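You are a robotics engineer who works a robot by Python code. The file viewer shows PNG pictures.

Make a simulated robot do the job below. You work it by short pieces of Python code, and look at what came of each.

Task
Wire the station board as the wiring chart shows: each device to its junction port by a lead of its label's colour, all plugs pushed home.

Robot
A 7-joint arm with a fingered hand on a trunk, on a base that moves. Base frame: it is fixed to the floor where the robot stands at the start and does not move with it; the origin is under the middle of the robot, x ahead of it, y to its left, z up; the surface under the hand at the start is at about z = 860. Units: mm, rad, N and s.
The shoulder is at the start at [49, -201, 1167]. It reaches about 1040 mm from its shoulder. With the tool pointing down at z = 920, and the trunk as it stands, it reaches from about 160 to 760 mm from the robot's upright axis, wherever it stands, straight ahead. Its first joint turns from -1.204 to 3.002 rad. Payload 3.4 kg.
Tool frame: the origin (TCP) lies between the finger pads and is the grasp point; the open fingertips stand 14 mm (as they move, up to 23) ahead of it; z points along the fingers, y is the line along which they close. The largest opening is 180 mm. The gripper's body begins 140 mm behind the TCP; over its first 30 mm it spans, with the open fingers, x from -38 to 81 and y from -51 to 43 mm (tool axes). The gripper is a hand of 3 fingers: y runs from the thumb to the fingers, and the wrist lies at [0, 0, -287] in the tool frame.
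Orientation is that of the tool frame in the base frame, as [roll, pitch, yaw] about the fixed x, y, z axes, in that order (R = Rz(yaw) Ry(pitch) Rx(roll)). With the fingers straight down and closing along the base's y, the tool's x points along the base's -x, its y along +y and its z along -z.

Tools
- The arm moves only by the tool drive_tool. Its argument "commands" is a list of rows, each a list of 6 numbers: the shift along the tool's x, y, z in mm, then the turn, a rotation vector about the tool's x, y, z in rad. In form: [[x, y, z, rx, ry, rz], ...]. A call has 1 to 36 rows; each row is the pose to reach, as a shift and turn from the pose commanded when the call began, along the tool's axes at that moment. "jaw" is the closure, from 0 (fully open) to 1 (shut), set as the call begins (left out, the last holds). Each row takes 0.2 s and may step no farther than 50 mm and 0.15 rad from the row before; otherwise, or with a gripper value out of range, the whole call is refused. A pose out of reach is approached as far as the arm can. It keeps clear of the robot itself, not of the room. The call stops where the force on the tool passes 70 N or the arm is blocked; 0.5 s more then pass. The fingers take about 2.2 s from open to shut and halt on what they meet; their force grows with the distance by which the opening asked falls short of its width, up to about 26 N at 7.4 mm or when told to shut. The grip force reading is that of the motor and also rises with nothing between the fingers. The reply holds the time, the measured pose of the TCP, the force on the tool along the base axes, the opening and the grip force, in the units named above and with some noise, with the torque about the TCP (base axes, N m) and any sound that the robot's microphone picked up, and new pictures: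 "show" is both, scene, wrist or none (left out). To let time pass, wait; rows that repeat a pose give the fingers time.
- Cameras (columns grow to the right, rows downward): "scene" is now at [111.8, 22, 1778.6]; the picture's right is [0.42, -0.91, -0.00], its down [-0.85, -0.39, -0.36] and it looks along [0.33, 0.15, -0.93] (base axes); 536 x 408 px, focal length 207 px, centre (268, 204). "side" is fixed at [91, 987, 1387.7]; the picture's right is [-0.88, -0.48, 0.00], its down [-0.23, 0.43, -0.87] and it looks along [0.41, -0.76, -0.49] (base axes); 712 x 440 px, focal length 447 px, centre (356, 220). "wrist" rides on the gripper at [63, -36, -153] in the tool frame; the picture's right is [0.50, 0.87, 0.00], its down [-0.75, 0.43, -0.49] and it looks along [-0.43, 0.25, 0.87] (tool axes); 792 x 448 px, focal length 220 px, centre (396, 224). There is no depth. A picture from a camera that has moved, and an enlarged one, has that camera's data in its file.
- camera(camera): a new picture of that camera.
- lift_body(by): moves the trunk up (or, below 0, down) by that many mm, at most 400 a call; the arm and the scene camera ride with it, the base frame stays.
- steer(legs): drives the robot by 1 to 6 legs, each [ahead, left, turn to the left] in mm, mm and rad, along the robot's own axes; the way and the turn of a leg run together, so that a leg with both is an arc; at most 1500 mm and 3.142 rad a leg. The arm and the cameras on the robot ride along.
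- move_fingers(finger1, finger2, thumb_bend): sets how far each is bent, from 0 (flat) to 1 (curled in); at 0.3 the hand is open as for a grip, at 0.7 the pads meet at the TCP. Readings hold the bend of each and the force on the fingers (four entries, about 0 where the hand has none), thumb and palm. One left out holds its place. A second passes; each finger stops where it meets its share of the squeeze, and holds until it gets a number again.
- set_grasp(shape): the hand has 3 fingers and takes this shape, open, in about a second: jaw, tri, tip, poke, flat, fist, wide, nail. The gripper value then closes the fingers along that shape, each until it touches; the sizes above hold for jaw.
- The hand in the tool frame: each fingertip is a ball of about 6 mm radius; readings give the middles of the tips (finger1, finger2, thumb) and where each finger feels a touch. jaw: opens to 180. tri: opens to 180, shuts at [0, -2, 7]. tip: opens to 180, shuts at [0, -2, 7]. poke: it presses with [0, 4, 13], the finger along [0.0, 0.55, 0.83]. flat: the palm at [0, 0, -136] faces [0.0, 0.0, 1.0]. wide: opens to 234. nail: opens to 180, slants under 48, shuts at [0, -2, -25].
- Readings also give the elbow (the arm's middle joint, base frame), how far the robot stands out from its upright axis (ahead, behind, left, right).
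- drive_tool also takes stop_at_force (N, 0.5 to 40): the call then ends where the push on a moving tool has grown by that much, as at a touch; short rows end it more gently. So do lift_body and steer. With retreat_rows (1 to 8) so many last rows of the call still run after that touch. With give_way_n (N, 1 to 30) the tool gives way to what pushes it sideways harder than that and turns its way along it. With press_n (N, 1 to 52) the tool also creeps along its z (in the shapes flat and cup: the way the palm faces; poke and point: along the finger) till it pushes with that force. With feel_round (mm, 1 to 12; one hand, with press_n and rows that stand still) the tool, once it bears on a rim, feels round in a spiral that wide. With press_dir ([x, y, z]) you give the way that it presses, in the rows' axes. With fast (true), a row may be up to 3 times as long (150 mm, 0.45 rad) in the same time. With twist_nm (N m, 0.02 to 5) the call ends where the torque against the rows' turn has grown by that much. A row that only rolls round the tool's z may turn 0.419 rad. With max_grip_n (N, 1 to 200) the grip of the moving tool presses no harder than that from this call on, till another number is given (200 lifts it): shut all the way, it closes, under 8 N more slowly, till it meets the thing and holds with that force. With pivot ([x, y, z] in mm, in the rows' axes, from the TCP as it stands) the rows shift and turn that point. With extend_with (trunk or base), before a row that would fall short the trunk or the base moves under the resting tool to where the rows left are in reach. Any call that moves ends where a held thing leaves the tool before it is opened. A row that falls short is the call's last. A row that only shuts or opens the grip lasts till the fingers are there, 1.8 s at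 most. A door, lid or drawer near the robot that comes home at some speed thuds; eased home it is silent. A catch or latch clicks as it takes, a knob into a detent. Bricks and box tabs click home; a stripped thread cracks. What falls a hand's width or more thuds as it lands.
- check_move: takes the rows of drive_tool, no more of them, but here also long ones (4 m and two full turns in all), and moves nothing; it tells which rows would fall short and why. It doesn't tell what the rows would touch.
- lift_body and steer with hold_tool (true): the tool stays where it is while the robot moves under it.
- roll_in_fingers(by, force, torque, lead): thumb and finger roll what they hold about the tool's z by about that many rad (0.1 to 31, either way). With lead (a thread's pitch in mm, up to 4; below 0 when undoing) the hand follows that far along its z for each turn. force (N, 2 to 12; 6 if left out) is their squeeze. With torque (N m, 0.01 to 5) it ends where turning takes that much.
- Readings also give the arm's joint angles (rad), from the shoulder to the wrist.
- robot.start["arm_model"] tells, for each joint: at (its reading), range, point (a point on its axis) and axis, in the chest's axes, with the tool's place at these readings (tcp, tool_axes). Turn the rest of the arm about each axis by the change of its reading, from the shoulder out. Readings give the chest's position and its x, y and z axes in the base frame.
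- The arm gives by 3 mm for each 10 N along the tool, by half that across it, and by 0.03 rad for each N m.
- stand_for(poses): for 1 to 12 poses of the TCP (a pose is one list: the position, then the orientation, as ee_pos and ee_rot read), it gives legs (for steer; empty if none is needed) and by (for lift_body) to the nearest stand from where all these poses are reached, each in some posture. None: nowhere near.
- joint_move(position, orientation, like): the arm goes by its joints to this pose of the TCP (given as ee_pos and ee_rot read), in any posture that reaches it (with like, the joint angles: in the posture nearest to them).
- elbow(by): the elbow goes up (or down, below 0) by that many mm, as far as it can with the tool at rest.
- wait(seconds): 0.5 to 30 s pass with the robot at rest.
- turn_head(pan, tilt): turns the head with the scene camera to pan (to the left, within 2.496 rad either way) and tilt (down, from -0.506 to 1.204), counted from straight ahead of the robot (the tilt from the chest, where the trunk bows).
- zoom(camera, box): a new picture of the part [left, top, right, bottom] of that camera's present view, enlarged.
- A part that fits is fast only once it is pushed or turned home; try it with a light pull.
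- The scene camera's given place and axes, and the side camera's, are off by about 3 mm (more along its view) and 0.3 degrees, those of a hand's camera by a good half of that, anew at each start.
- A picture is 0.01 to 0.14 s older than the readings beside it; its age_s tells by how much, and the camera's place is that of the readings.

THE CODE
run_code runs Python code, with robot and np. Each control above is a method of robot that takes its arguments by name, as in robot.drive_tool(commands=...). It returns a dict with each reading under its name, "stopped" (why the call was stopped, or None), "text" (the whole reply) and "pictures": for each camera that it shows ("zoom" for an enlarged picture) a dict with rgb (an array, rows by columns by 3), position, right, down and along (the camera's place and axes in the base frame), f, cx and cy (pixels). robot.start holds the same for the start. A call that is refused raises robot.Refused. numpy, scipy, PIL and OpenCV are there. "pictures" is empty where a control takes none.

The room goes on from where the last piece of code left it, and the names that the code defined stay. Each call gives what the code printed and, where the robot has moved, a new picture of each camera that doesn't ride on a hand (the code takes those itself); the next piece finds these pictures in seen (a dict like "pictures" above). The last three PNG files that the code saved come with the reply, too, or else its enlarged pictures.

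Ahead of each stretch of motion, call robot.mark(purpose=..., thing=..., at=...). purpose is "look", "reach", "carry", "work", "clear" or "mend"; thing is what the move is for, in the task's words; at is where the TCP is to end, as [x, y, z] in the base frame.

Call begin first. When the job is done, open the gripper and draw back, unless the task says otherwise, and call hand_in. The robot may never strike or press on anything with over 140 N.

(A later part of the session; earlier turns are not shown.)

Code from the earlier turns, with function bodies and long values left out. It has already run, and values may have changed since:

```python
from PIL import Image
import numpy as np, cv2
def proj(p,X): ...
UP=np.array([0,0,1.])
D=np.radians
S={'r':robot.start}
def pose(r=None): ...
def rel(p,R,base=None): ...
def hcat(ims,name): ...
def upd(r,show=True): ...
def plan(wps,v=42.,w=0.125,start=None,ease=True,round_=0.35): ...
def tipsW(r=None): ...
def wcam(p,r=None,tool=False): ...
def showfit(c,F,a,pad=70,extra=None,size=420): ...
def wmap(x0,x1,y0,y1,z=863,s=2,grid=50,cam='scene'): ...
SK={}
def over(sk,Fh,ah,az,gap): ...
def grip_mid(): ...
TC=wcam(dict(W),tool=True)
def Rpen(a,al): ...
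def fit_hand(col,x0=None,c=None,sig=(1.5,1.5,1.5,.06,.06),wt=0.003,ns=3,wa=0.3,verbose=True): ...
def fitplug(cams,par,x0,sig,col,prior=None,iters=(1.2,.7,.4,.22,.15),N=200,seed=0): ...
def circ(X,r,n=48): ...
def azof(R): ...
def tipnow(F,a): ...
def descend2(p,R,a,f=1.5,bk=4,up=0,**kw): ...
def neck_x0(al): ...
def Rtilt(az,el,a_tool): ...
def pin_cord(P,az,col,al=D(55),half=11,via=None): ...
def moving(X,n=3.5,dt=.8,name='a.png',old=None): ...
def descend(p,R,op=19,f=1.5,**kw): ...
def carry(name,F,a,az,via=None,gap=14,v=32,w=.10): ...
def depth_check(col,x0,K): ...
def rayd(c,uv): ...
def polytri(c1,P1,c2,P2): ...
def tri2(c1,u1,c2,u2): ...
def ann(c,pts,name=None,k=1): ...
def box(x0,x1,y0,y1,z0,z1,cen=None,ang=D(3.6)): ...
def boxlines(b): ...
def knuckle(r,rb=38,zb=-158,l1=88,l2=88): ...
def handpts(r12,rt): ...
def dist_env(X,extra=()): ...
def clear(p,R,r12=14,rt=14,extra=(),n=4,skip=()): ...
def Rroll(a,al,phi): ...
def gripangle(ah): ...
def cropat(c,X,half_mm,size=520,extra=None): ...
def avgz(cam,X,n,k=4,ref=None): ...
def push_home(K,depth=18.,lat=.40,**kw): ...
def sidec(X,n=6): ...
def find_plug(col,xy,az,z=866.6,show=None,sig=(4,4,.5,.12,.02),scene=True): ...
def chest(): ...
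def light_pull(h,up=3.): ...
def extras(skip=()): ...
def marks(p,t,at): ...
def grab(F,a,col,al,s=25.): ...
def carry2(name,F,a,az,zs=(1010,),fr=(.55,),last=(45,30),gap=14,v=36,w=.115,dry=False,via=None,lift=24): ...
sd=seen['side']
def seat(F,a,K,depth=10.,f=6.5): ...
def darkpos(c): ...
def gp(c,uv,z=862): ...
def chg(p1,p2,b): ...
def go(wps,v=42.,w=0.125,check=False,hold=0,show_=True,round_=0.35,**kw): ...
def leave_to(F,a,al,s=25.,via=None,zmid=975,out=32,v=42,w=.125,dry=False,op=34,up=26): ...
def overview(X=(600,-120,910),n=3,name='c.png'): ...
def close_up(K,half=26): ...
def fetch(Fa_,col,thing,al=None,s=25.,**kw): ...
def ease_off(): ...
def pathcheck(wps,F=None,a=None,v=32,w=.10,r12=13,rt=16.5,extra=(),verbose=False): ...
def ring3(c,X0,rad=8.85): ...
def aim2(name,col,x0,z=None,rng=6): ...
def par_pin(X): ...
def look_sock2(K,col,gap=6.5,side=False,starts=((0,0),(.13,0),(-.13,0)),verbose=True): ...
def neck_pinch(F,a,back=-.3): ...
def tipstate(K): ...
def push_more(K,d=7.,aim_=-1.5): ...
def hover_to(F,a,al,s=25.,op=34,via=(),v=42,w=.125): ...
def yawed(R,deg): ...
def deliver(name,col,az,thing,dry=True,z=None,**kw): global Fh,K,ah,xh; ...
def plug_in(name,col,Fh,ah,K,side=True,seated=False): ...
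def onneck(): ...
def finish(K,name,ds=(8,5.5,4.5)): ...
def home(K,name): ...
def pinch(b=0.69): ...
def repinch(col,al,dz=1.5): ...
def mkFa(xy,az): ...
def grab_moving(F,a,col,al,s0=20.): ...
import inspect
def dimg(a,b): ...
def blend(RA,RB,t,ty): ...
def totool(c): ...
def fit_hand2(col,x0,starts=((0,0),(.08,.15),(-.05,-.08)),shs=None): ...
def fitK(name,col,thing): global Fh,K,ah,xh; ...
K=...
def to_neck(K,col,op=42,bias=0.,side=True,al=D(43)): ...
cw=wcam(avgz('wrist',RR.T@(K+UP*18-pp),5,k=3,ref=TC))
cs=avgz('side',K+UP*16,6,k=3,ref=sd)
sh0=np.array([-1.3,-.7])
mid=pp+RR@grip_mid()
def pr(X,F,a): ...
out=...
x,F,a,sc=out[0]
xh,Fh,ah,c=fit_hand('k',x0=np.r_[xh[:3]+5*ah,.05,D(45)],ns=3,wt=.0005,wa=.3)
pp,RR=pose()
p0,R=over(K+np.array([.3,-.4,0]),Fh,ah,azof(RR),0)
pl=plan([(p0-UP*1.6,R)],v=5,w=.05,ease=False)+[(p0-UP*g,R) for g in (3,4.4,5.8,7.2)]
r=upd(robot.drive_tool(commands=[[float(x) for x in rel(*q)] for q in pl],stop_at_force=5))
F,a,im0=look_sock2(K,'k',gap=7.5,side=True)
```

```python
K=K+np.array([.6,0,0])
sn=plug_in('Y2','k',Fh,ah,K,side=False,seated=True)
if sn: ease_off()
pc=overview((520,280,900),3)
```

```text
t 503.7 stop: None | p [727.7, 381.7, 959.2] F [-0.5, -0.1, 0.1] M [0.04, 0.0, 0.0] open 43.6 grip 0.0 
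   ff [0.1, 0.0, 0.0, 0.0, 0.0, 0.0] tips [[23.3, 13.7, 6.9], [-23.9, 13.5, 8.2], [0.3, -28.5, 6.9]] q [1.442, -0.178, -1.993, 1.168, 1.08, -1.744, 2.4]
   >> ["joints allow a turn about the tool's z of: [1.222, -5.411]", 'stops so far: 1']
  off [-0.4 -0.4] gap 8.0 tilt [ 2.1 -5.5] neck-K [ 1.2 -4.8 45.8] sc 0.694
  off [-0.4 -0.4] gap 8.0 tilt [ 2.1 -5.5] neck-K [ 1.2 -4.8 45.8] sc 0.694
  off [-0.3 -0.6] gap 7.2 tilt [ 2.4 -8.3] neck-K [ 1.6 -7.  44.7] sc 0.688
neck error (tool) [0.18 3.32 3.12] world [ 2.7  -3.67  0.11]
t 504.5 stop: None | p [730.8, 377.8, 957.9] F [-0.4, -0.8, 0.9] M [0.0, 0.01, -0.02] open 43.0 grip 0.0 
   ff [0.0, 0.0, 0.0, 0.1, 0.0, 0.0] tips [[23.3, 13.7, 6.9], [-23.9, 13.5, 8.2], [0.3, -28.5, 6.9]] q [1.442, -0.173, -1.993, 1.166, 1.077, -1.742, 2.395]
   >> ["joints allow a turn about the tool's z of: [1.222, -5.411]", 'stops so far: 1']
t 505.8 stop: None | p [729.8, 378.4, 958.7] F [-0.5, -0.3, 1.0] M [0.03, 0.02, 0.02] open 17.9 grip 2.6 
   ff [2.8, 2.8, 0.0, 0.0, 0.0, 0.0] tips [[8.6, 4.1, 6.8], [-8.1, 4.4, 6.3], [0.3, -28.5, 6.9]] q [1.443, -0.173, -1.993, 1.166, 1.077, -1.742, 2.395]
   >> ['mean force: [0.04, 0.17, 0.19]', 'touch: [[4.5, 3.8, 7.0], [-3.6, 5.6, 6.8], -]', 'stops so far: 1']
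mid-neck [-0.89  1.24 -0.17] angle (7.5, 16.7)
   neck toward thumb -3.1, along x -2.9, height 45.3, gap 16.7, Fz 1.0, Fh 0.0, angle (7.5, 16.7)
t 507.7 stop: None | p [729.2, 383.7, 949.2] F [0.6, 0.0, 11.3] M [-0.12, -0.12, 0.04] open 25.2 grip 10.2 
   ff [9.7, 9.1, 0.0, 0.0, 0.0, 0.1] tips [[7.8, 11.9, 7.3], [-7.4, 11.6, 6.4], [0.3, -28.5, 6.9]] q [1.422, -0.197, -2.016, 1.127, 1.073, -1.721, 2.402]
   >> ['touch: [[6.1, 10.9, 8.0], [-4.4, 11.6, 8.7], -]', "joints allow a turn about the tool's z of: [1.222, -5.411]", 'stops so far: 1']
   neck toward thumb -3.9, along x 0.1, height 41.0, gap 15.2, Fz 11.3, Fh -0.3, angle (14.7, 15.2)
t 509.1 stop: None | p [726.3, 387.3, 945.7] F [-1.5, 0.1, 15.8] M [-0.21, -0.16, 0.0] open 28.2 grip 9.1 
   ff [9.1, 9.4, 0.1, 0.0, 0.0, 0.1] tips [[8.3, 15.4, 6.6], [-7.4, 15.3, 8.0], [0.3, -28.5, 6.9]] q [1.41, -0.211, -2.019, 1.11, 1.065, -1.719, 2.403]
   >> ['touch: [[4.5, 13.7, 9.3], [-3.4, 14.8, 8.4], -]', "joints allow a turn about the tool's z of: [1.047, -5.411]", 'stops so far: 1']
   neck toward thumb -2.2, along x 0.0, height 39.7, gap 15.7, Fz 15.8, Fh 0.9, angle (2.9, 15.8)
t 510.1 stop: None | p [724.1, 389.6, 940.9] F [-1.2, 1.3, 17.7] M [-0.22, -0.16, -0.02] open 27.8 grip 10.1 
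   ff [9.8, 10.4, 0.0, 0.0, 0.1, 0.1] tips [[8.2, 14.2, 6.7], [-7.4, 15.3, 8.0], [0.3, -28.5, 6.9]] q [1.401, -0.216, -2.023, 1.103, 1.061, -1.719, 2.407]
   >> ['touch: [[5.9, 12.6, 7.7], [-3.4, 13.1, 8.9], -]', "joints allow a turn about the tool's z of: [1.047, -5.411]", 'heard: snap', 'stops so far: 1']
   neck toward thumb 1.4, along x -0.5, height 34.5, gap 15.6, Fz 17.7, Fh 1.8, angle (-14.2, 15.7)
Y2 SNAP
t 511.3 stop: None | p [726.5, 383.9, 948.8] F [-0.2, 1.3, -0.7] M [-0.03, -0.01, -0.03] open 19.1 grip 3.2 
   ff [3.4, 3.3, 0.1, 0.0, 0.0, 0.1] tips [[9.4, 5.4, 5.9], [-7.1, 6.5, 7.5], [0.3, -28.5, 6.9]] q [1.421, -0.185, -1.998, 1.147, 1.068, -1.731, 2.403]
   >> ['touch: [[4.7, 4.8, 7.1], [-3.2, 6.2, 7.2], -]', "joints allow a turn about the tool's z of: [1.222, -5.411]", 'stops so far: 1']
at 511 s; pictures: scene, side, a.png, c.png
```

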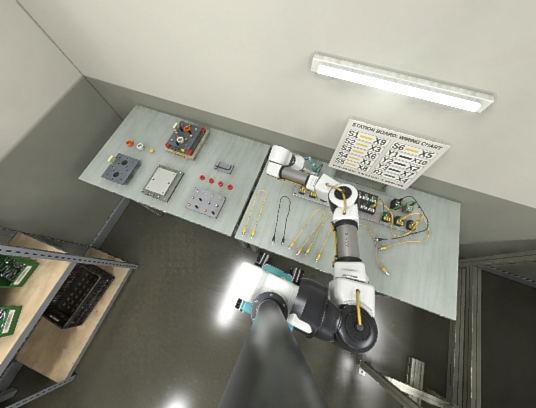

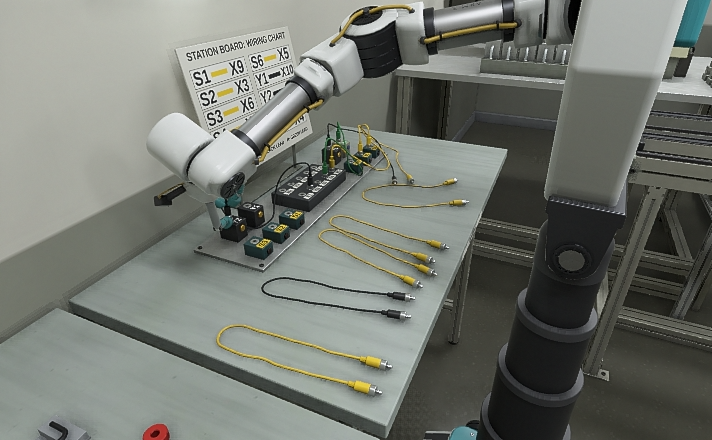

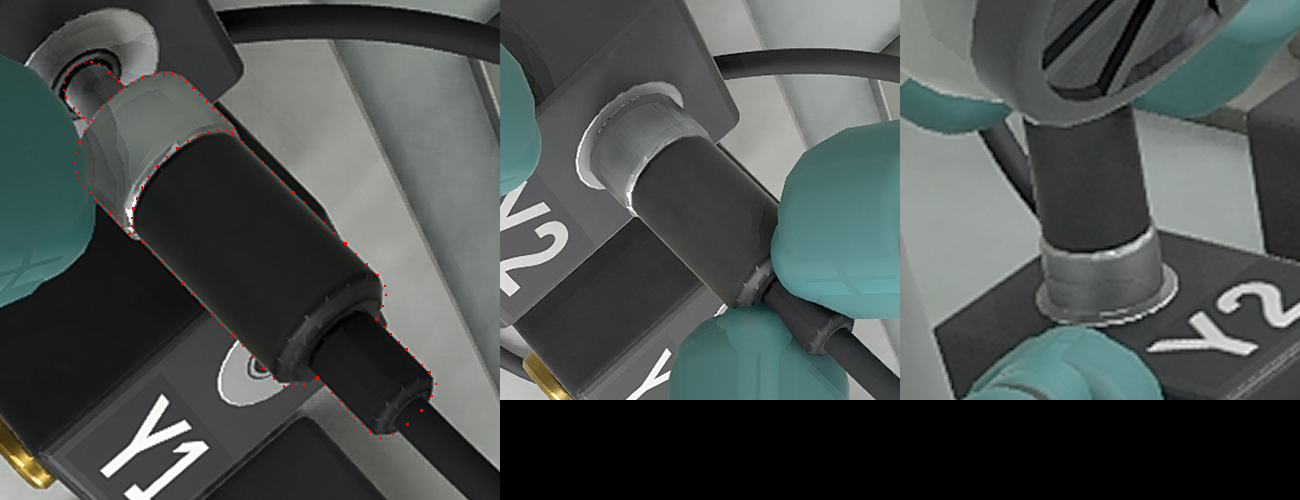

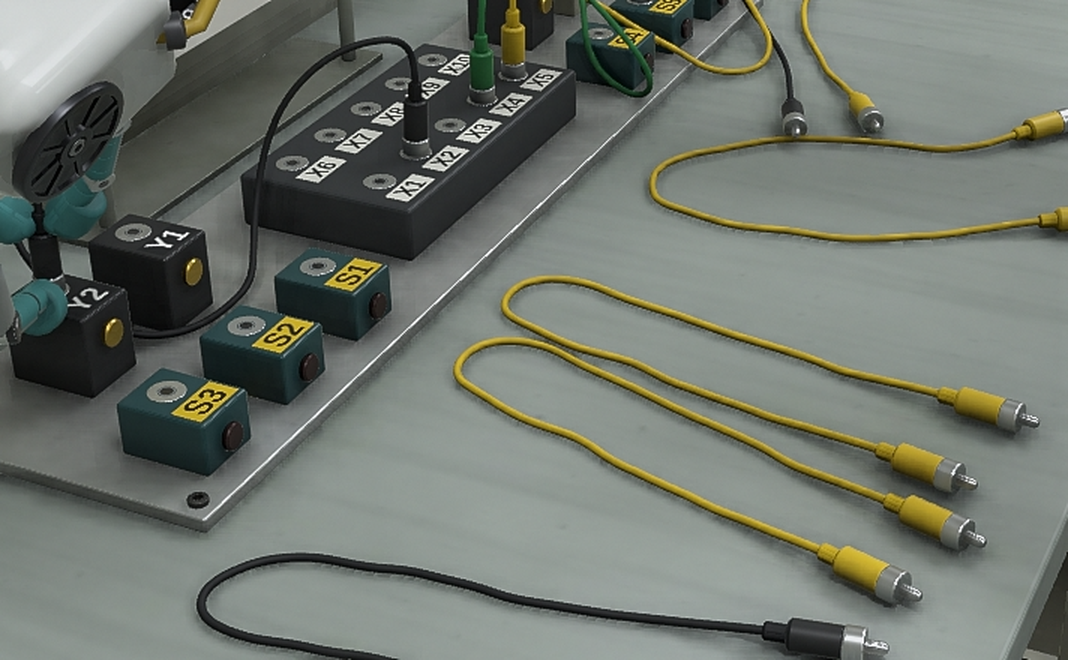

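```python
sh=[]; Fk=find_plug('k',(325,385),185,show=sh); Fk2=find_plug('k',(315,435),185,show=sh); hcat(sh,'a.png')
pl=leave_to(*Fk,D(41),dry=True,zmid=1000)
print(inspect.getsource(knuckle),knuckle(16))
```

```text
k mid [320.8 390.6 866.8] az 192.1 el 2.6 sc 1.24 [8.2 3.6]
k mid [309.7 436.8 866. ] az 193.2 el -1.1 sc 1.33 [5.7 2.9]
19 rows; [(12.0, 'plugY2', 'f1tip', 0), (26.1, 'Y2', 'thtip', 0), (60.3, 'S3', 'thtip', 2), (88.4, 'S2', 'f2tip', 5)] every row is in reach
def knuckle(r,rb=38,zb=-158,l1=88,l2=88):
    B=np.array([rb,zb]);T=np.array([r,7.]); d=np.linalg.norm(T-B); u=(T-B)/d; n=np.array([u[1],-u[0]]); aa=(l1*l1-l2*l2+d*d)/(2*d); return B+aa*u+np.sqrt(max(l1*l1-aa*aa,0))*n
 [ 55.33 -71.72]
at 511 s; pictures: scene, side, a.png
```

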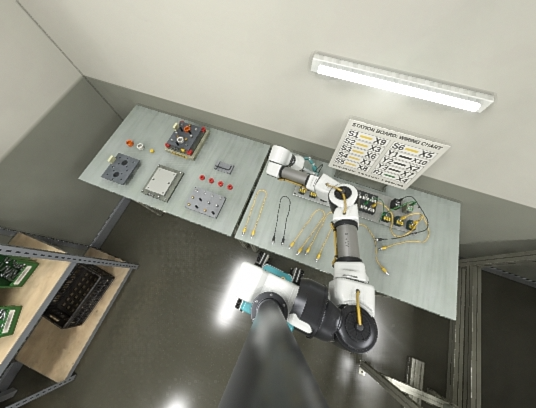

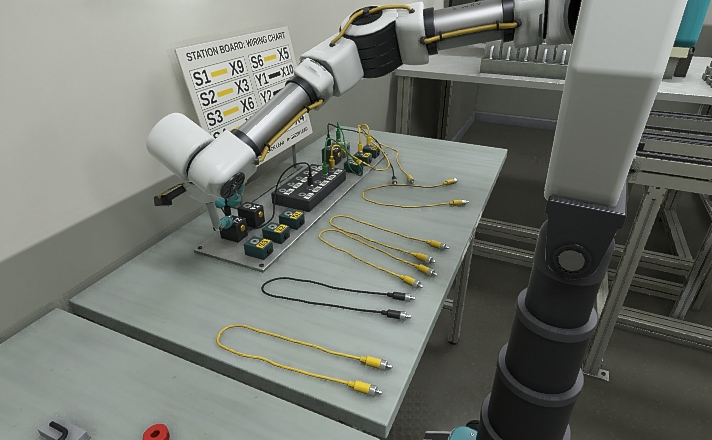

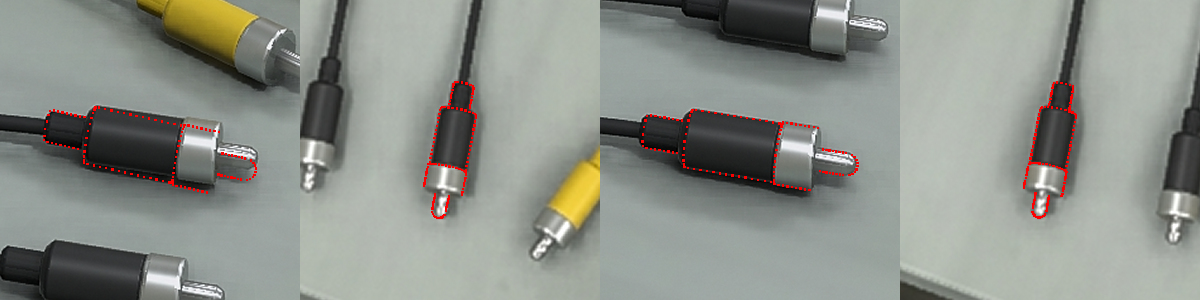

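```python
Fa=mkFa((321,388.5),194)
xh,Fh,ah,ga=fetch(Fa,'k','second black lead, first plug',al=D(41),s=24.,zmid=1000)
pc=overview((520,330,900),3)
```

```text
t 516.4 stop: None | p [339.1, 399.5, 902.2] F [-0.5, -1.1, 0.2] M [0.05, 0.0, 0.01] open 35.1 grip 0.1 
   ff [0.1, 0.1, 0.0, 0.0, 0.1, 0.1] tips [[20.8, 11.4, 7.3], [-20.3, 12.5, 7.4], [-0.4, -23.2, 6.9]] q [1.138, 0.157, -1.607, 1.607, 1.944, -1.766, 1.283]
   >> ["joints allow a turn about the tool's z of: [2.269, -4.363]", 'stops so far: 1']
plug mid [319.37 387.03 865.85] az/el [193.39 358.58] sc 0.64 1
t 518.9 stop: stopped in row 10: the force on the tool changed by as much as was asked; the commanded pose now lies on the row's line, as far along as the tool got | p [328.7, 388.9, 877.5] F [-0.5, -1.0, 1.1] M [0.0, -0.03, 0.0] open 21.1 grip 0.1 
   ff [0.6, 0.6, 0.0, 0.1, 0.0, 0.1] tips [[13.0, 7.8, 6.8], [-13.7, 7.0, 6.8], [-0.5, -16.6, 7.1]] q [1.119, 0.183, -1.646, 1.627, 1.922, -1.723, 1.269]
   >> ['touch: [[11.1, 10.7, 12.9], [-11.5, 11.5, 13.5], -]', "joints allow a turn about the tool's z of: [2.269, -4.189]", 'stops so far: 1', "stopped in row 10: the force on the tool changed by as much as was asked; the commanded pose now lies on the row's line, as far along as the tool got"]
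tips [[325.6, 401.5, 867.2], [331.3, 375.4, 867.8]]
t 519.9 stop: None | p [328.8, 388.9, 877.3] F [0.0, -0.1, 0.5] M [-0.01, -0.01, -0.03] open 9.2 grip 5.4 
   ff [4.9, 5.2, 0.0, 0.0, 0.1, 0.0] tips [[11.0, 4.7, 9.3], [-11.2, 5.7, 9.9], [-0.5, -16.6, 7.1]] q [1.119, 0.183, -1.646, 1.627, 1.922, -1.723, 1.269]
   >> ['mean force: [0.2, 0.5, 0.93]', 'touch: [[6.7, 5.1, 8.1], [-6.9, 6.3, 8.9], -]', 'stops so far: 1']
[[322.4, 398.7, 867.7], [327.7, 377.1, 866.5]]
hand fit [-0.66  6.43  8.94] yaw/al [ 0.15 39.08] s_pinch 22.7 high 0.5 sc 0.451 tip [ -0.57 -14.69  34.95] others [([1.1, 43.9], 0.413)]
grip angle (-4.1, 22.2)
at 520 s; pictures: scene, side, b.png, a.png, c.png
```

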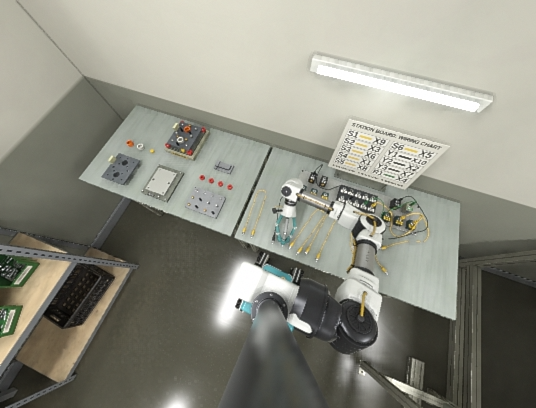

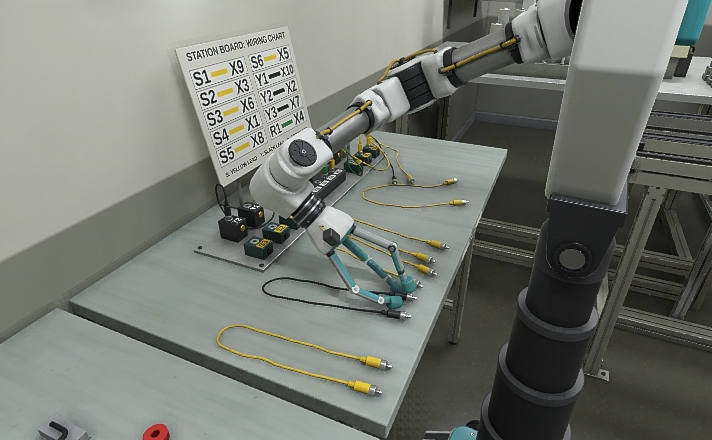

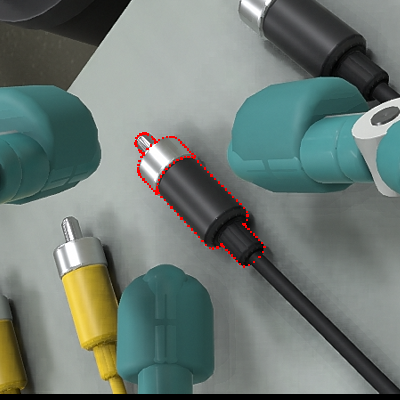

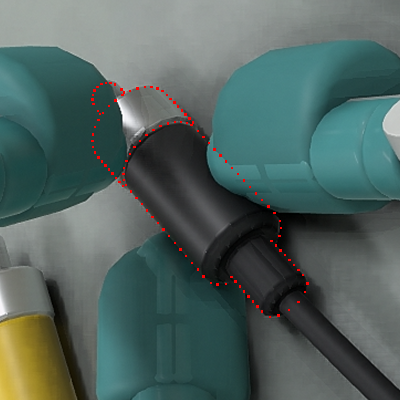

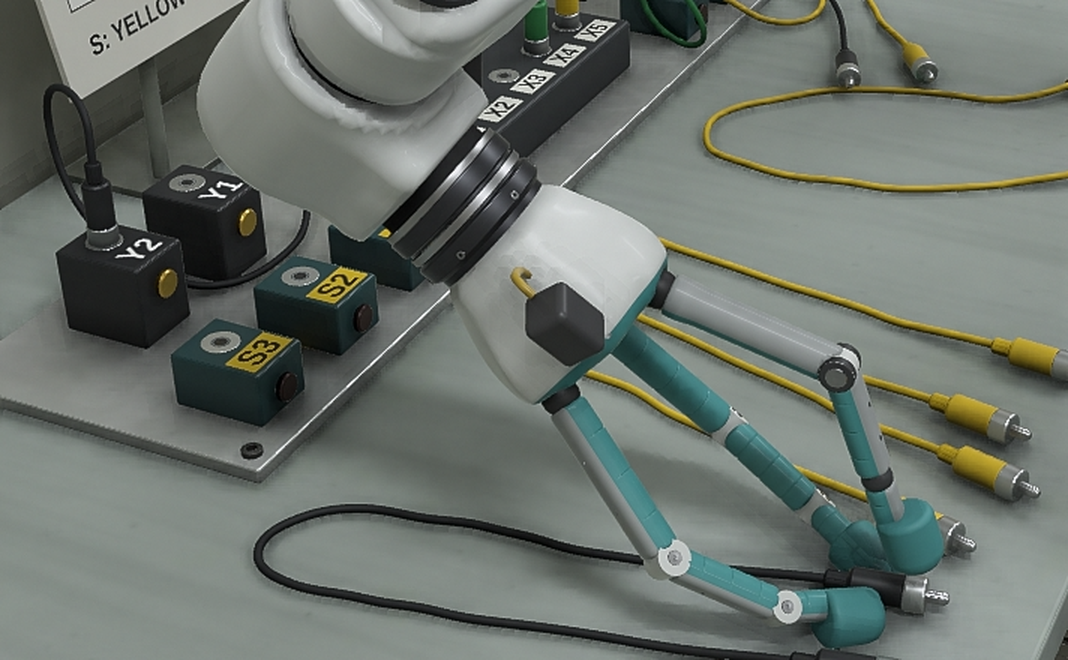

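```python
ok=deliver('Y1','k',250,'second black lead, first plug',z=911.7,via=[(425,400,985,.35,.35),(630,362,1025,.82,.85)],last=(32,22))
if ok: pc=overview((560,350,900),3)
```

```text
end clearance [(29.4, 'Y1', 'thtip'), (42.9, 'chart', 'f2'), (51.3, 'plugY2', 'f1tip')]
19 rows; [(12.0, 'Y1', 'plug', 18), (42.9, 'chart', 'f2', 18), (51.3, 'plugY2', 'f1tip', 18), (68.5, 'Y2', 'f1tip', 16)] every row is in reach
t 525.0 stop: None | p [733.1, 300.7, 962.9] F [-0.5, -0.1, 0.8] M [0.0, -0.03, -0.01] open 9.7 grip 5.4 
   ff [5.1, 4.9, 0.0, 0.0, 0.0, 0.1] tips [[10.4, 6.1, 9.0], [-11.0, 6.2, 9.1], [-0.5, -16.6, 7.1]] q [1.168, 0.724, -1.372, 1.676, 1.489, -0.876, -0.387]
   >> ['touch: [[7.4, 5.3, 9.0], [-6.7, 6.4, 9.5], -]', "joints allow a turn about the tool's z of: [3.316, -2.443]", 'stops so far: 1']
grip (-1.7, 21.4)
hand fit [([-0.3, 6.8, 9.0], [-1.7, 41.2], [-1.3, -15.3, 34.2], 0.563), ([-0.3, 6.9, 9.0], [-1.6, 41.9], [-1.3, -15.5, 34.0], 0.557)]
ring [738.93 311.92 911.7 ] 0.84 refined [739.01 311.73 911.7 ] radius 8.96 n 58 -> dz 1.8
tip-socket [-0.88 -2.64 15.08] axis [-0.03  0.05  1.  ]
at 525 s; pictures: scene, side, a.png, c.png
```

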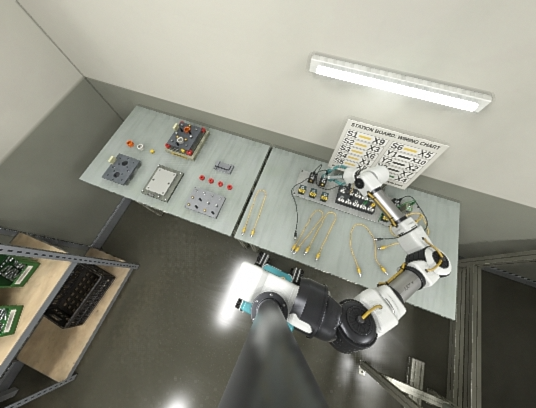

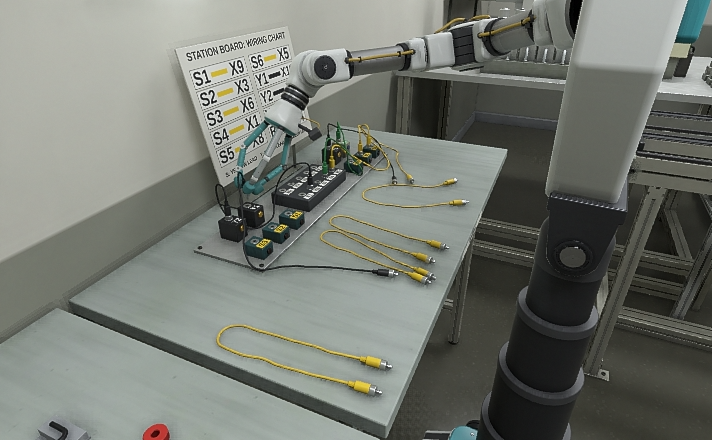

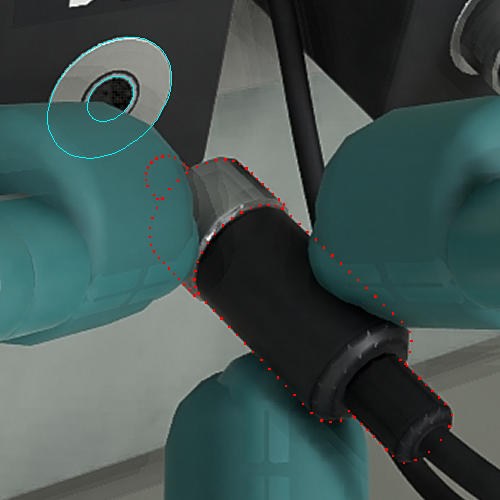

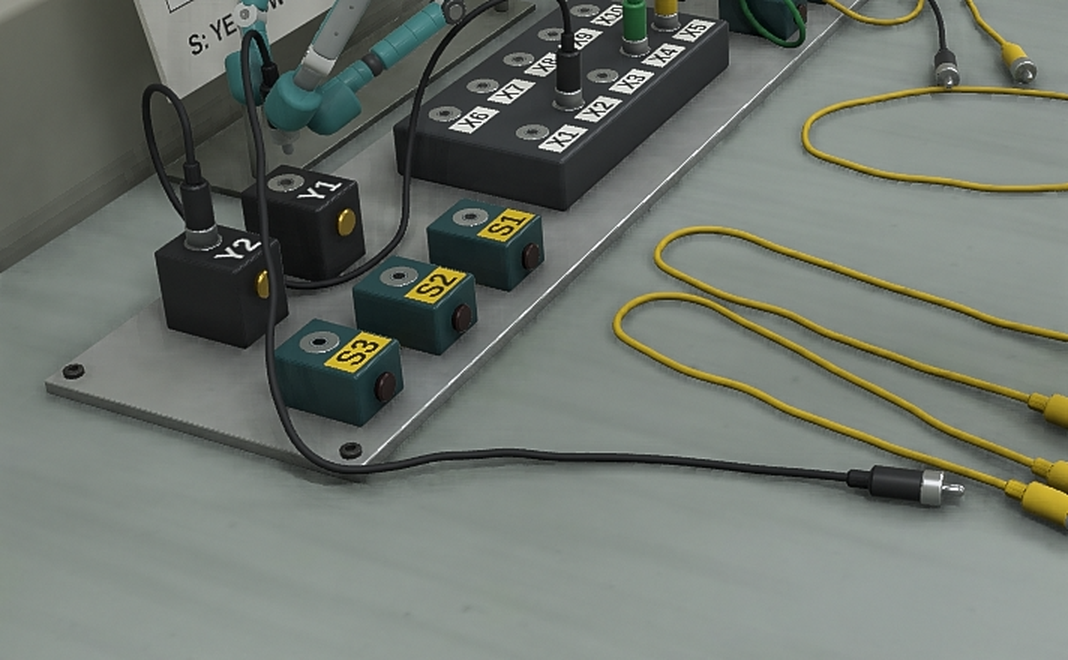

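```python
K=K+np.array([-.1,-.5,0])
sn=plug_in('Y1','k',Fh,ah,K)
if sn: ease_off()
pc=overview((450,330,880),3)
```

```text
t 527.5 stop: None | p [732.8, 300.0, 941.0] F [-0.7, 0.2, 5.7] M [0.08, 0.0, -0.01] open 11.5 grip 6.1 
   ff [6.0, 5.9, 0.1, 0.0, 0.1, 0.0] tips [[11.5, 6.6, 8.8], [-10.4, 9.3, 9.9], [-0.5, -16.6, 7.1]] q [1.122, 0.709, -1.344, 1.604, 1.569, -0.852, -0.485]
   >> ['touch: [[7.0, 7.7, 9.1], [-7.3, 8.2, 8.2], -]', "joints allow a turn about the tool's z of: [3.491, -2.443]", 'stops so far: 1']
tip-socket (rigid) [-2.11 -0.9  -6.43]
  off [-0.8  0.5] gap 4.8 tilt [0.5 2.6] neck-K [-0.4  2.4 42.7] sc 0.943
grip (-6.9, 22.1)
t 529.1 stop: None | p [736.5, 301.8, 958.6] F [-0.2, -0.2, 0.7] M [0.03, 0.02, 0.02] open 42.1 grip 0.0 
   ff [0.0, 0.1, 0.1, 0.1, 0.0, 0.0] tips [[24.7, 13.8, 7.0], [-23.6, 13.8, 5.9], [0.6, -27.5, 7.1]] q [1.168, 0.714, -1.36, 1.62, 1.587, -0.867, -0.457]
   >> ["joints allow a turn about the tool's z of: [3.491, -2.443]", 'stops so far: 1']
  off [0.2 0.1] gap 5.1 tilt [-1.2  1.1] neck-K [-0.7  1.  43.1] sc 1.098
  off [0.4 0.3] gap 4.8 tilt [-0.9  1.5] neck-K [-0.2  1.4 42.8] sc 1.095
  off [0.3 0.1] gap 5.1 tilt [-1.1  1.3] neck-K [-0.5  1.1 43. ] sc 1.094
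neck error (tool) [1.93 0.58 2.54] world [-1.15  2.66 -1.46]
t 529.9 stop: None | p [736.2, 305.2, 957.0] F [-1.3, 0.4, 0.0] M [0.01, 0.0, -0.01] open 41.9 grip 0.1 
   ff [0.0, 0.0, 0.0, 0.1, 0.1, 0.0] tips [[24.7, 13.8, 7.0], [-23.6, 13.8, 5.9], [0.6, -27.5, 7.1]] q [1.162, 0.712, -1.363, 1.625, 1.578, -0.864, -0.45]
   >> ["joints allow a turn about the tool's z of: [3.491, -2.443]", 'stops so far: 1']
t 531.2 stop: None | p [735.5, 305.9, 958.2] F [0.7, -0.8, 1.7] M [0.01, -0.01, 0.01] open 17.8 grip 2.3 
   ff [2.1, 2.3, 0.0, 0.1, 0.0, 0.1] tips [[9.3, 3.8, 7.9], [-9.0, 3.2, 7.1], [0.6, -27.5, 7.1]] q [1.164, 0.712, -1.361, 1.625, 1.578, -0.862, -0.449]
   >> ['mean force: [0.15, -0.06, 0.11]', 'touch: [[4.7, 4.4, 6.5], [-4.2, 4.2, 7.6], -]', 'stops so far: 1']
mid-neck [-0.32  0.72  0.37] angle (3.7, 18.3)
   neck toward thumb -1.2, along x 3.1, height 43.2, gap 18.3, Fz 1.7, Fh 0.5, angle (3.7, 18.3)
t 532.7 stop: None | p [736.4, 302.9, 951.8] F [0.0, 0.3, 9.9] M [0.09, -0.02, 0.0] open 21.3 grip 8.2 
   ff [8.4, 9.2, 0.0, 0.0, 0.1, 0.0] tips [[6.4, 8.7, 7.1], [-7.2, 8.3, 7.5], [0.6, -27.5, 7.1]] q [1.15, 0.712, -1.356, 1.609, 1.585, -0.855, -0.475]
   >> ['touch: [[3.5, 6.4, 7.1], [-4.2, 7.0, 6.3], -]', "joints allow a turn about the tool's z of: [3.491, -2.443]", 'stops so far: 1']
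   neck toward thumb -2.4, along x 0.3, height 40.3, gap 13.6, Fz 9.9, Fh -0.3, angle (-30.6, 13.6)
t 533.9 stop: None | p [736.9, 298.9, 946.7] F [-0.5, 0.9, 12.2] M [0.15, -0.04, -0.01] open 23.1 grip 9.5 
   ff [9.9, 10.3, 0.0, 0.0, 0.1, 0.0] tips [[7.9, 10.8, 7.4], [-7.6, 9.5, 6.9], [0.6, -27.5, 7.1]] q [1.138, 0.716, -1.354, 1.604, 1.585, -0.845, -0.489]
   >> ['touch: [[4.4, 9.5, 7.1], [-3.6, 8.1, 8.0], -]', "joints allow a turn about the tool's z of: [3.491, -2.443]", 'heard: snap', 'stops so far: 1']
   neck toward thumb 0.0, along x -1.3, height 36.4, gap 15.5, Fz 12.2, Fh -0.7, angle (-11.3, 15.6)
Y1 SNAP
t 535.1 stop: None | p [735.9, 301.7, 948.9] F [0.2, 0.9, -0.2] M [-0.01, 0.0, -0.02] open 20.5 grip 5.4 
   ff [5.7, 5.4, 0.0, 0.0, 0.1, 0.0] tips [[6.8, 6.6, 6.6], [-8.3, 6.8, 8.4], [0.6, -27.5, 7.1]] q [1.147, 0.712, -1.356, 1.614, 1.576, -0.86, -0.466]
   >> ['touch: [[2.8, 6.5, 6.2], [-5.2, 6.6, 7.0], -]', "joints allow a turn about the tool's z of: [3.491, -2.443]", 'stops so far: 1']
at 535 s; pictures: scene, side, a.png, c.png
```

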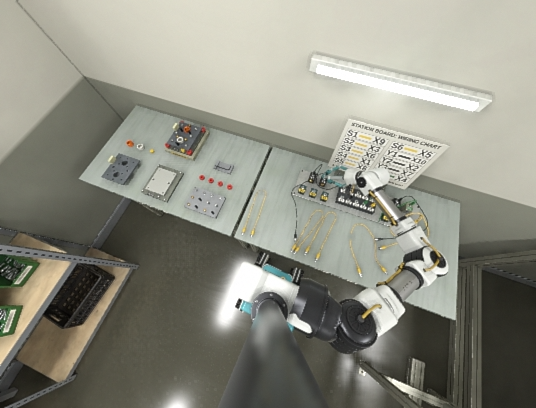

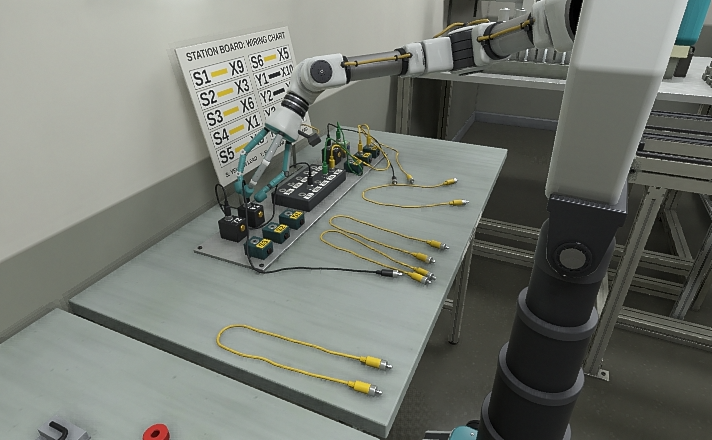

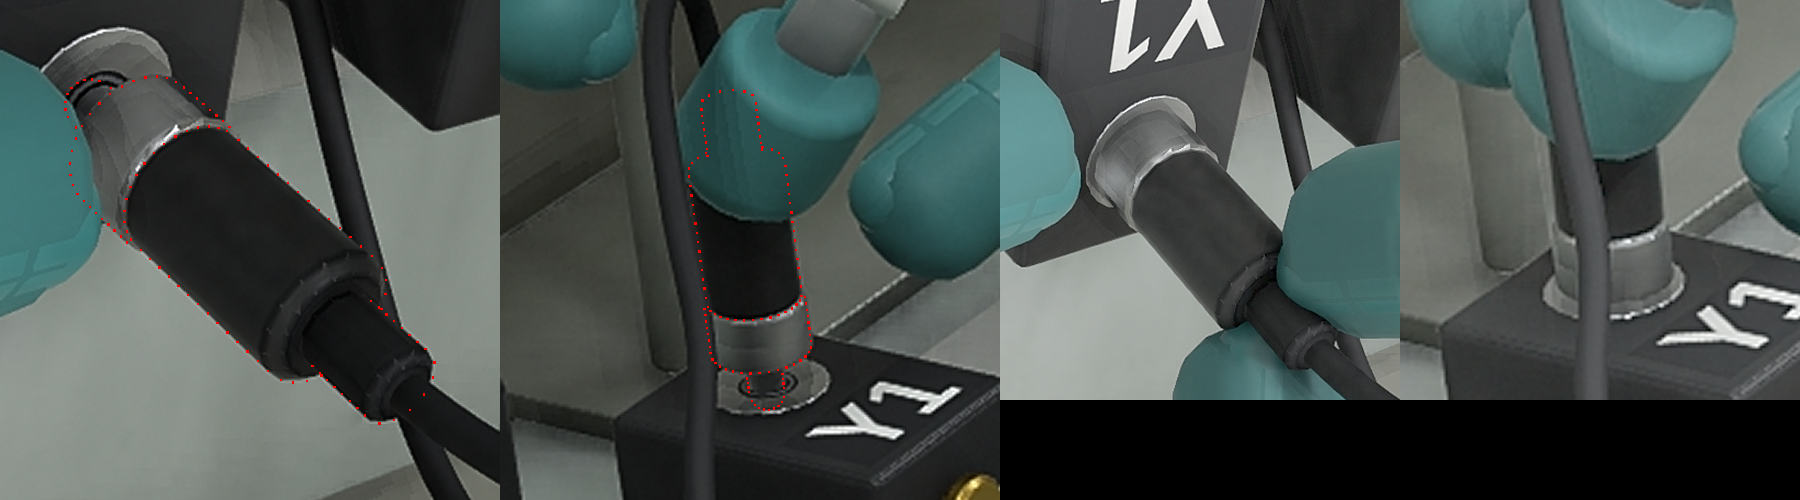

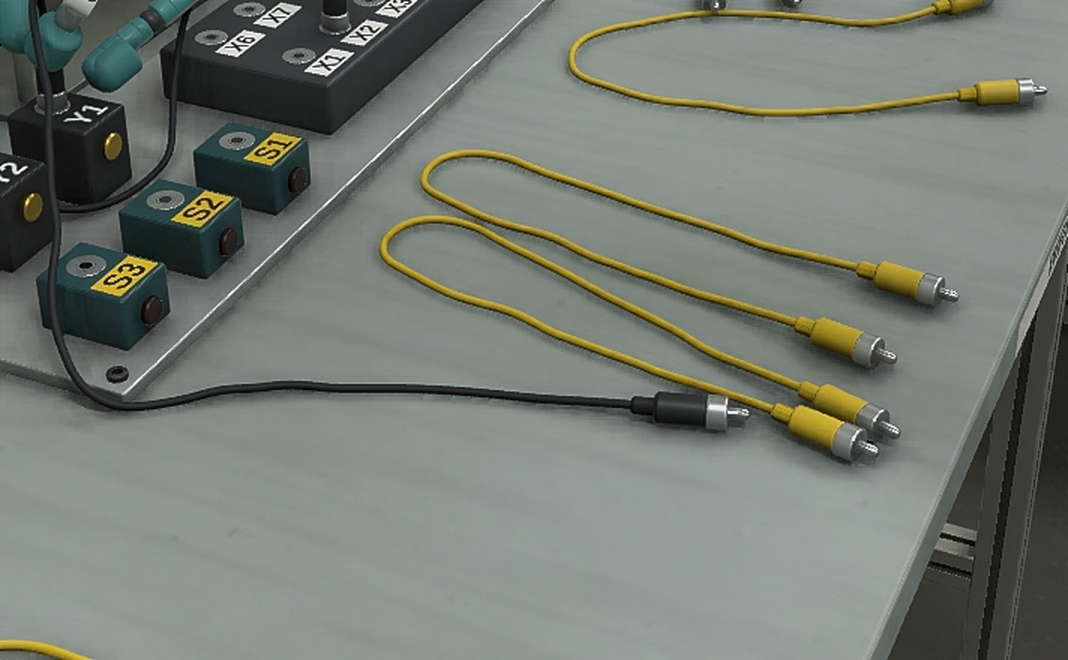

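```python
pk=gp(pc,np.array([690,410])/1.5,866.5); print(pk)
sh=[]; Fk=find_plug('k',pk[:2],200,show=sh); hcat(sh,'a.png')
for uv in((600,350),(640,366),(680,379),(720,392),(760,405)):
    q=gp(pc,np.array(uv)/1.5,862); print(q.round(1),'s %.1f lateral %.1f'%((q-Fk[0])@Fk[1],np.cross(Fk[1],q-Fk[0])[2]))
m=wmap(280,620,160,460,s=2.5); m.save('b.png') if hasattr(m,'save') else Image.fromarray(m).save('b.png')
```

```text
[370.67 333.88 866.5 ]
k mid [370.6 333.4 865.6] az 198.4 el -1.7 sc 1.38 [4.6 2.4]
[428.6 306.  862. ] s 62.5 lateral -44.3
[407.  308.7 862. ] s 42.8 lateral -34.9
[386.8 309.2 862. ] s 23.8 lateral -28.0
[367.  309.7 862. ] s 5.2 lateral -21.3
[347.5 310.2 862. ] s -13.1 lateral -14.7
at 535 s; pictures: a.png, b.png
```

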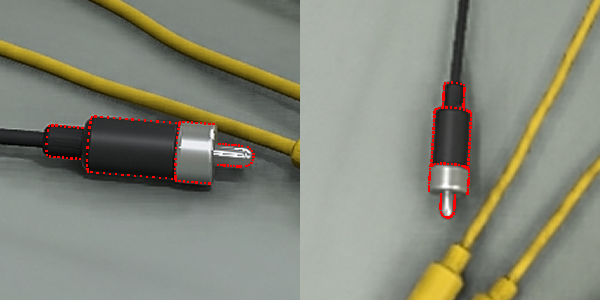

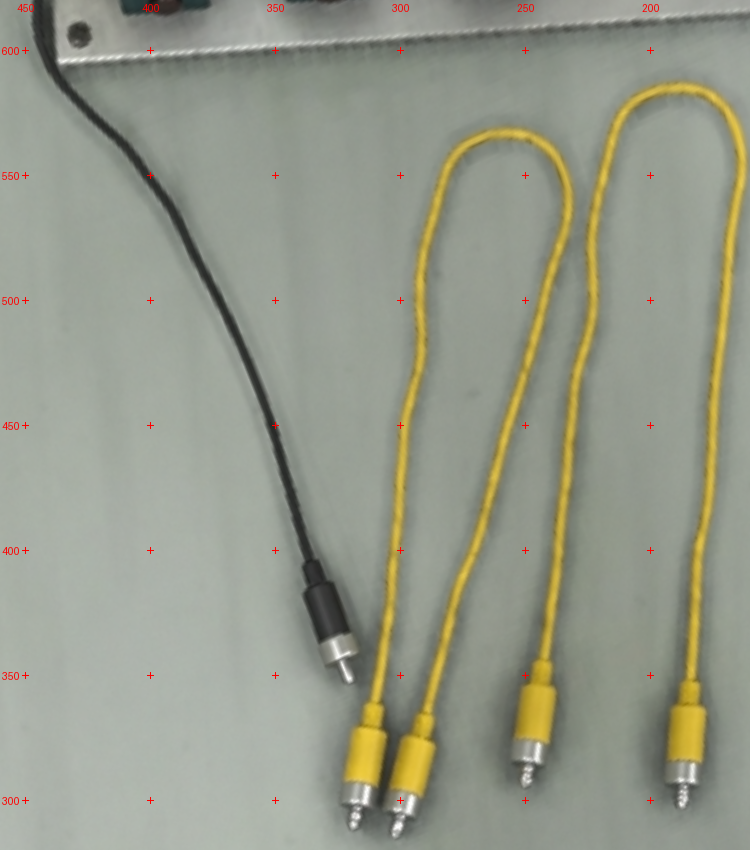

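```python
pl=leave_to(*Fk,D(41),dry=True,zmid=1000)
if S['reach'].startswith('every'):
    xh,Fh,ah,ga=fetch(Fk,'k','second black lead, second plug',al=D(41),s=24.5,zmid=1000)
pc=overview((520,330,900),3)
```

```text
17 rows; [(13.0, 'plugY1', 'f2tip', 0), (27.5, 'Y1', 'thtip', 0), (38.9, 'chart', 'f2', 0), (62.9, 'S1', 'thtip', 2)] every row is in reach
t 539.2 stop: None | p [385.9, 346.6, 900.6] F [0.1, 0.8, 0.0] M [0.0, 0.03, -0.01] open 34.0 grip 0.1 
   ff [0.1, 0.0, 0.0, 0.0, 0.0, 0.1] tips [[20.4, 11.0, 7.2], [-21.3, 11.7, 7.0], [0.0, -22.7, 6.9]] q [1.267, 0.194, -1.726, 1.541, 2.014, -1.775, 1.082]
   >> ["joints allow a turn about the tool's z of: [2.443, -4.014]", 'stops so far: 1']
plug mid [368.1  333.95 865.95] az/el [198.94 359.77] sc 0.58 1
t 541.9 stop: stopped in row 11: the force on the tool changed by as much as was asked; the commanded pose now lies on the row's line, as far along as the tool got | p [376.5, 336.9, 877.8] F [-0.5, -0.3, 2.6] M [-0.01, 0.01, 0.01] open 20.3 grip 0.1 
   ff [1.0, 0.7, 0.1, 0.0, 0.0, 0.0] tips [[14.3, 7.8, 7.9], [-14.2, 7.8, 7.2], [0.2, -15.6, 6.9]] q [1.239, 0.208, -1.758, 1.553, 1.979, -1.745, 1.061]
   >> ['touch: [[10.6, 10.7, 14.0], [-10.8, 11.2, 14.5], -]', "joints allow a turn about the tool's z of: [2.443, -4.014]", 'stops so far: 1', "stopped in row 11: the force on the tool changed by as much as was asked; the commanded pose now lies on the row's line, as far along as the tool got"]
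tips [[371.1, 350.2, 866.8], [380.8, 323.4, 867.1]]
t 543.6 stop: None | p [376.8, 336.8, 877.7] F [-0.9, -0.4, 1.9] M [-0.02, 0.04, 0.0] open 9.3 grip 6.4 
   ff [6.0, 6.6, 0.0, 0.0, 0.1, 0.1] tips [[11.1, 6.7, 9.0], [-10.6, 4.9, 9.6], [0.2, -15.6, 6.9]] q [1.239, 0.208, -1.758, 1.552, 1.979, -1.745, 1.059]
   >> ['mean force: [-0.06, -0.09, 0.63]', 'touch: [[7.0, 5.8, 9.8], [-8.3, 6.0, 10.9], -]', 'stops so far: 1']
[[370.9, 346.6, 866.8], [376.4, 325.5, 867.7]]
hand fit [-0.9   7.14  9.4 ] yaw/al [ 0.4 39.9] s_pinch 23.2 high 1.1 sc 0.446 tip [ -0.67 -14.35  35.1 ] others [([2.1, 43.8], 0.43)]
grip angle (13.2, 21.8)
at 544 s; pictures: scene, side, b.png, a.png, c.png
```

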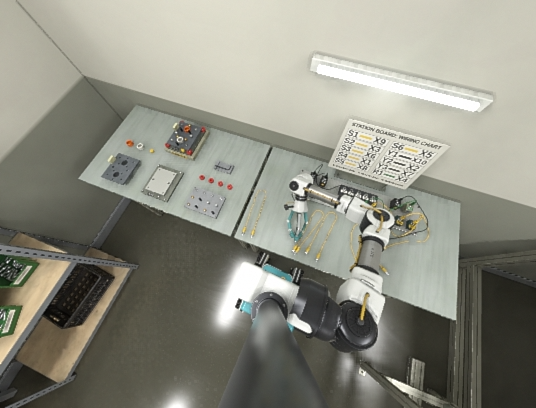

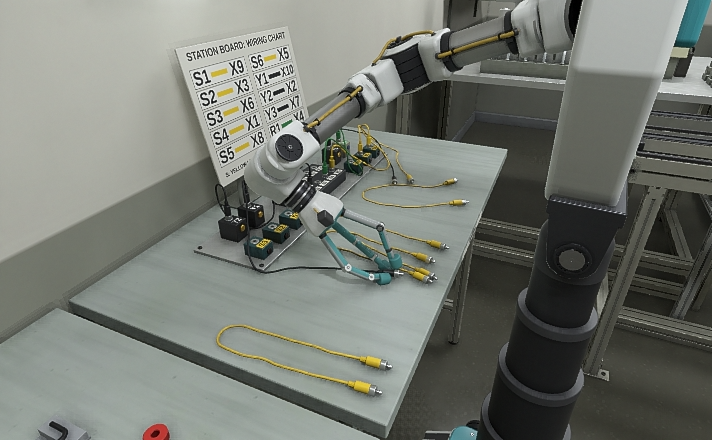

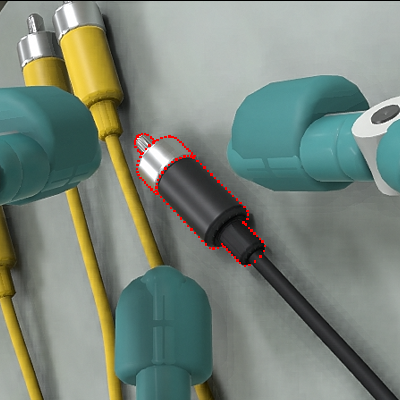

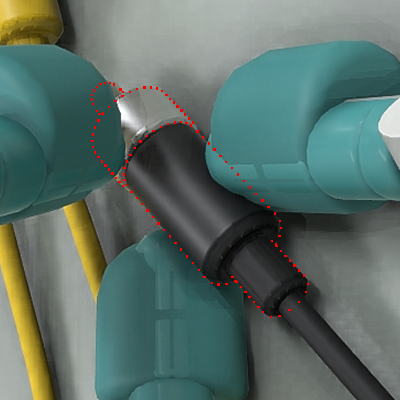

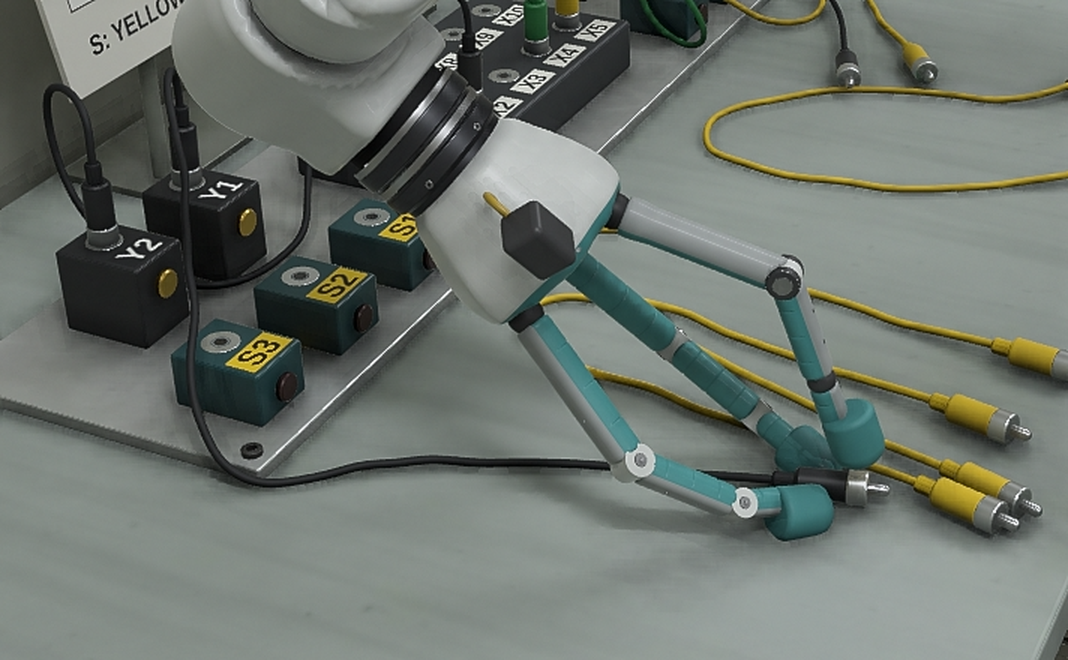

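```python
def carry3(name,col,az,thing,via,z=None,gap=14,v=36,w=.115,run=True,lift=24,sk=None):
    global xh,Fh,ah,K
    pp,RR=pose(); p,R=over(SK[name] if sk is None else sk,Fh,ah,D(az),gap); d=np.array(via[0][:3])-pp; d[2]=0; d/=np.linalg.norm(d)
    wps=[(pp+UP*lift+d*4,blend(RR,R,.03,0))]+[((p+np.array(q[1:4],float)) if q[0]=='r' else np.array(q[:3],float),blend(RR,R,*q[-2:])) for q in via]+[(p,R)]
    print('end',p.round(),clear(p-UP*22,R,13,16,extra=extras(),n=3)); pathcheck(wps,Fh,ah,v=v,w=w,extra=extras())
    if not run or not S['reach'].startswith('every'): return False
    marks('carry',thing+' to '+name,p-UP*gap)
    r=go(wps,v=v,w=w); ga=gripangle(ah); print('grip',ga)
    if ga is None: print('LOST'); return False
    xh,Fh,ah,K=aim2(name,col,xh,z=z); return True
SK['X10']=np.array([741.8,26.5,899.3])
viaE=[(480,335,1030,.4,.2),(610,220,1205,.85,.55),(725,125,1240,1,.9),(785,105,1100,1,1),(786,88,1000,1,1),('r',26,30,16,1,1)]
carry3('X10','k',235,'second black lead, second plug',viaE,z=899.3,run=False)
```

```text
end [734.  18. 949.] [(7.3, 'J', 'thtip'), (17.3, 'plugX5', 'f1'), (33.5, 'plugX4', 'f1')]
28 rows; [(12.3, 'J', 'plug', 27), (23.9, 'chart', 'f2tip', 23), (29.1, 'plugX5', 'th', 27), (42.5, 'plugX4', 'f1', 27)] every row is in reach
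at 544 s; pictures: scene, side
```

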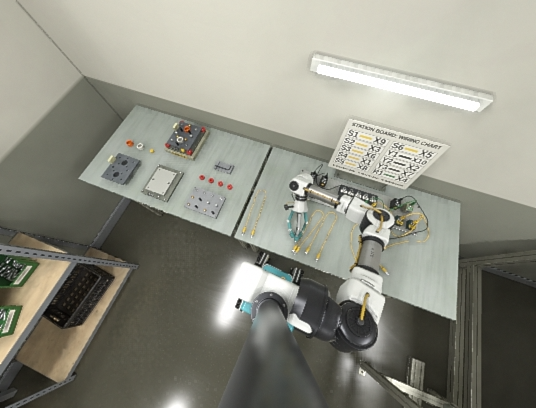

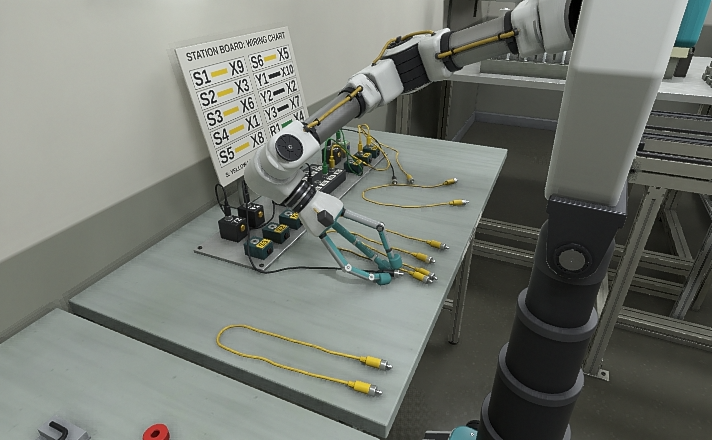

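```python
ok=carry3('X10','k',240,'second black lead, second plug',viaE,z=899.3)
pc=overview((720,150,920),3)
```

```text
end [735.  17. 949.] [(7.3, 'J', 'thtip'), (17.0, 'plugX5', 'f1'), (34.6, 'S4', 'th')]
28 rows; [(12.3, 'J', 'plug', 27), (24.0, 'chart', 'f2tip', 23), (30.1, 'plugX5', 'f1', 27), (43.4, 'plugX4', 'f1', 27)] every row is in reach
t 550.4 stop: None | p [738.1, 16.2, 950.8] F [-0.1, 0.2, -0.6] M [-0.02, -0.03, -0.02] open 9.7 grip 5.8 
   ff [5.6, 5.4, 0.1, 0.0, 0.0, 0.0] tips [[11.1, 6.7, 9.0], [-10.9, 8.0, 8.8], [0.2, -15.6, 6.9]] q [1.131, 1.075, -1.288, 1.478, 1.871, -0.916, -0.864]
   >> ['touch: [[6.9, 6.3, 8.6], [-7.5, 6.9, 8.5], -]', "joints allow a turn about the tool's z of: [4.014, -2.094]", 'stops so far: 1']
grip (-11.9, 22.0)
hand fit [([-0.0, 8.1, 8.5], [-4.6, 43.0], [-2.7, -14.7, 32.9], 0.512), ([0.1, 8.1, 8.1], [-5.3, 41.1], [-3.0, -13.8, 33.2], 0.499)]
ring [745.8  29.6 899.3] 0.87 refined [745.79  29.56 899.3 ] radius 8.97 n 20 -> dz 2.0
tip-socket [-0.03 -6.5  16.87] axis [-0.05  0.09  0.99]
at 550 s; pictures: scene, side, a.png, c.png
```

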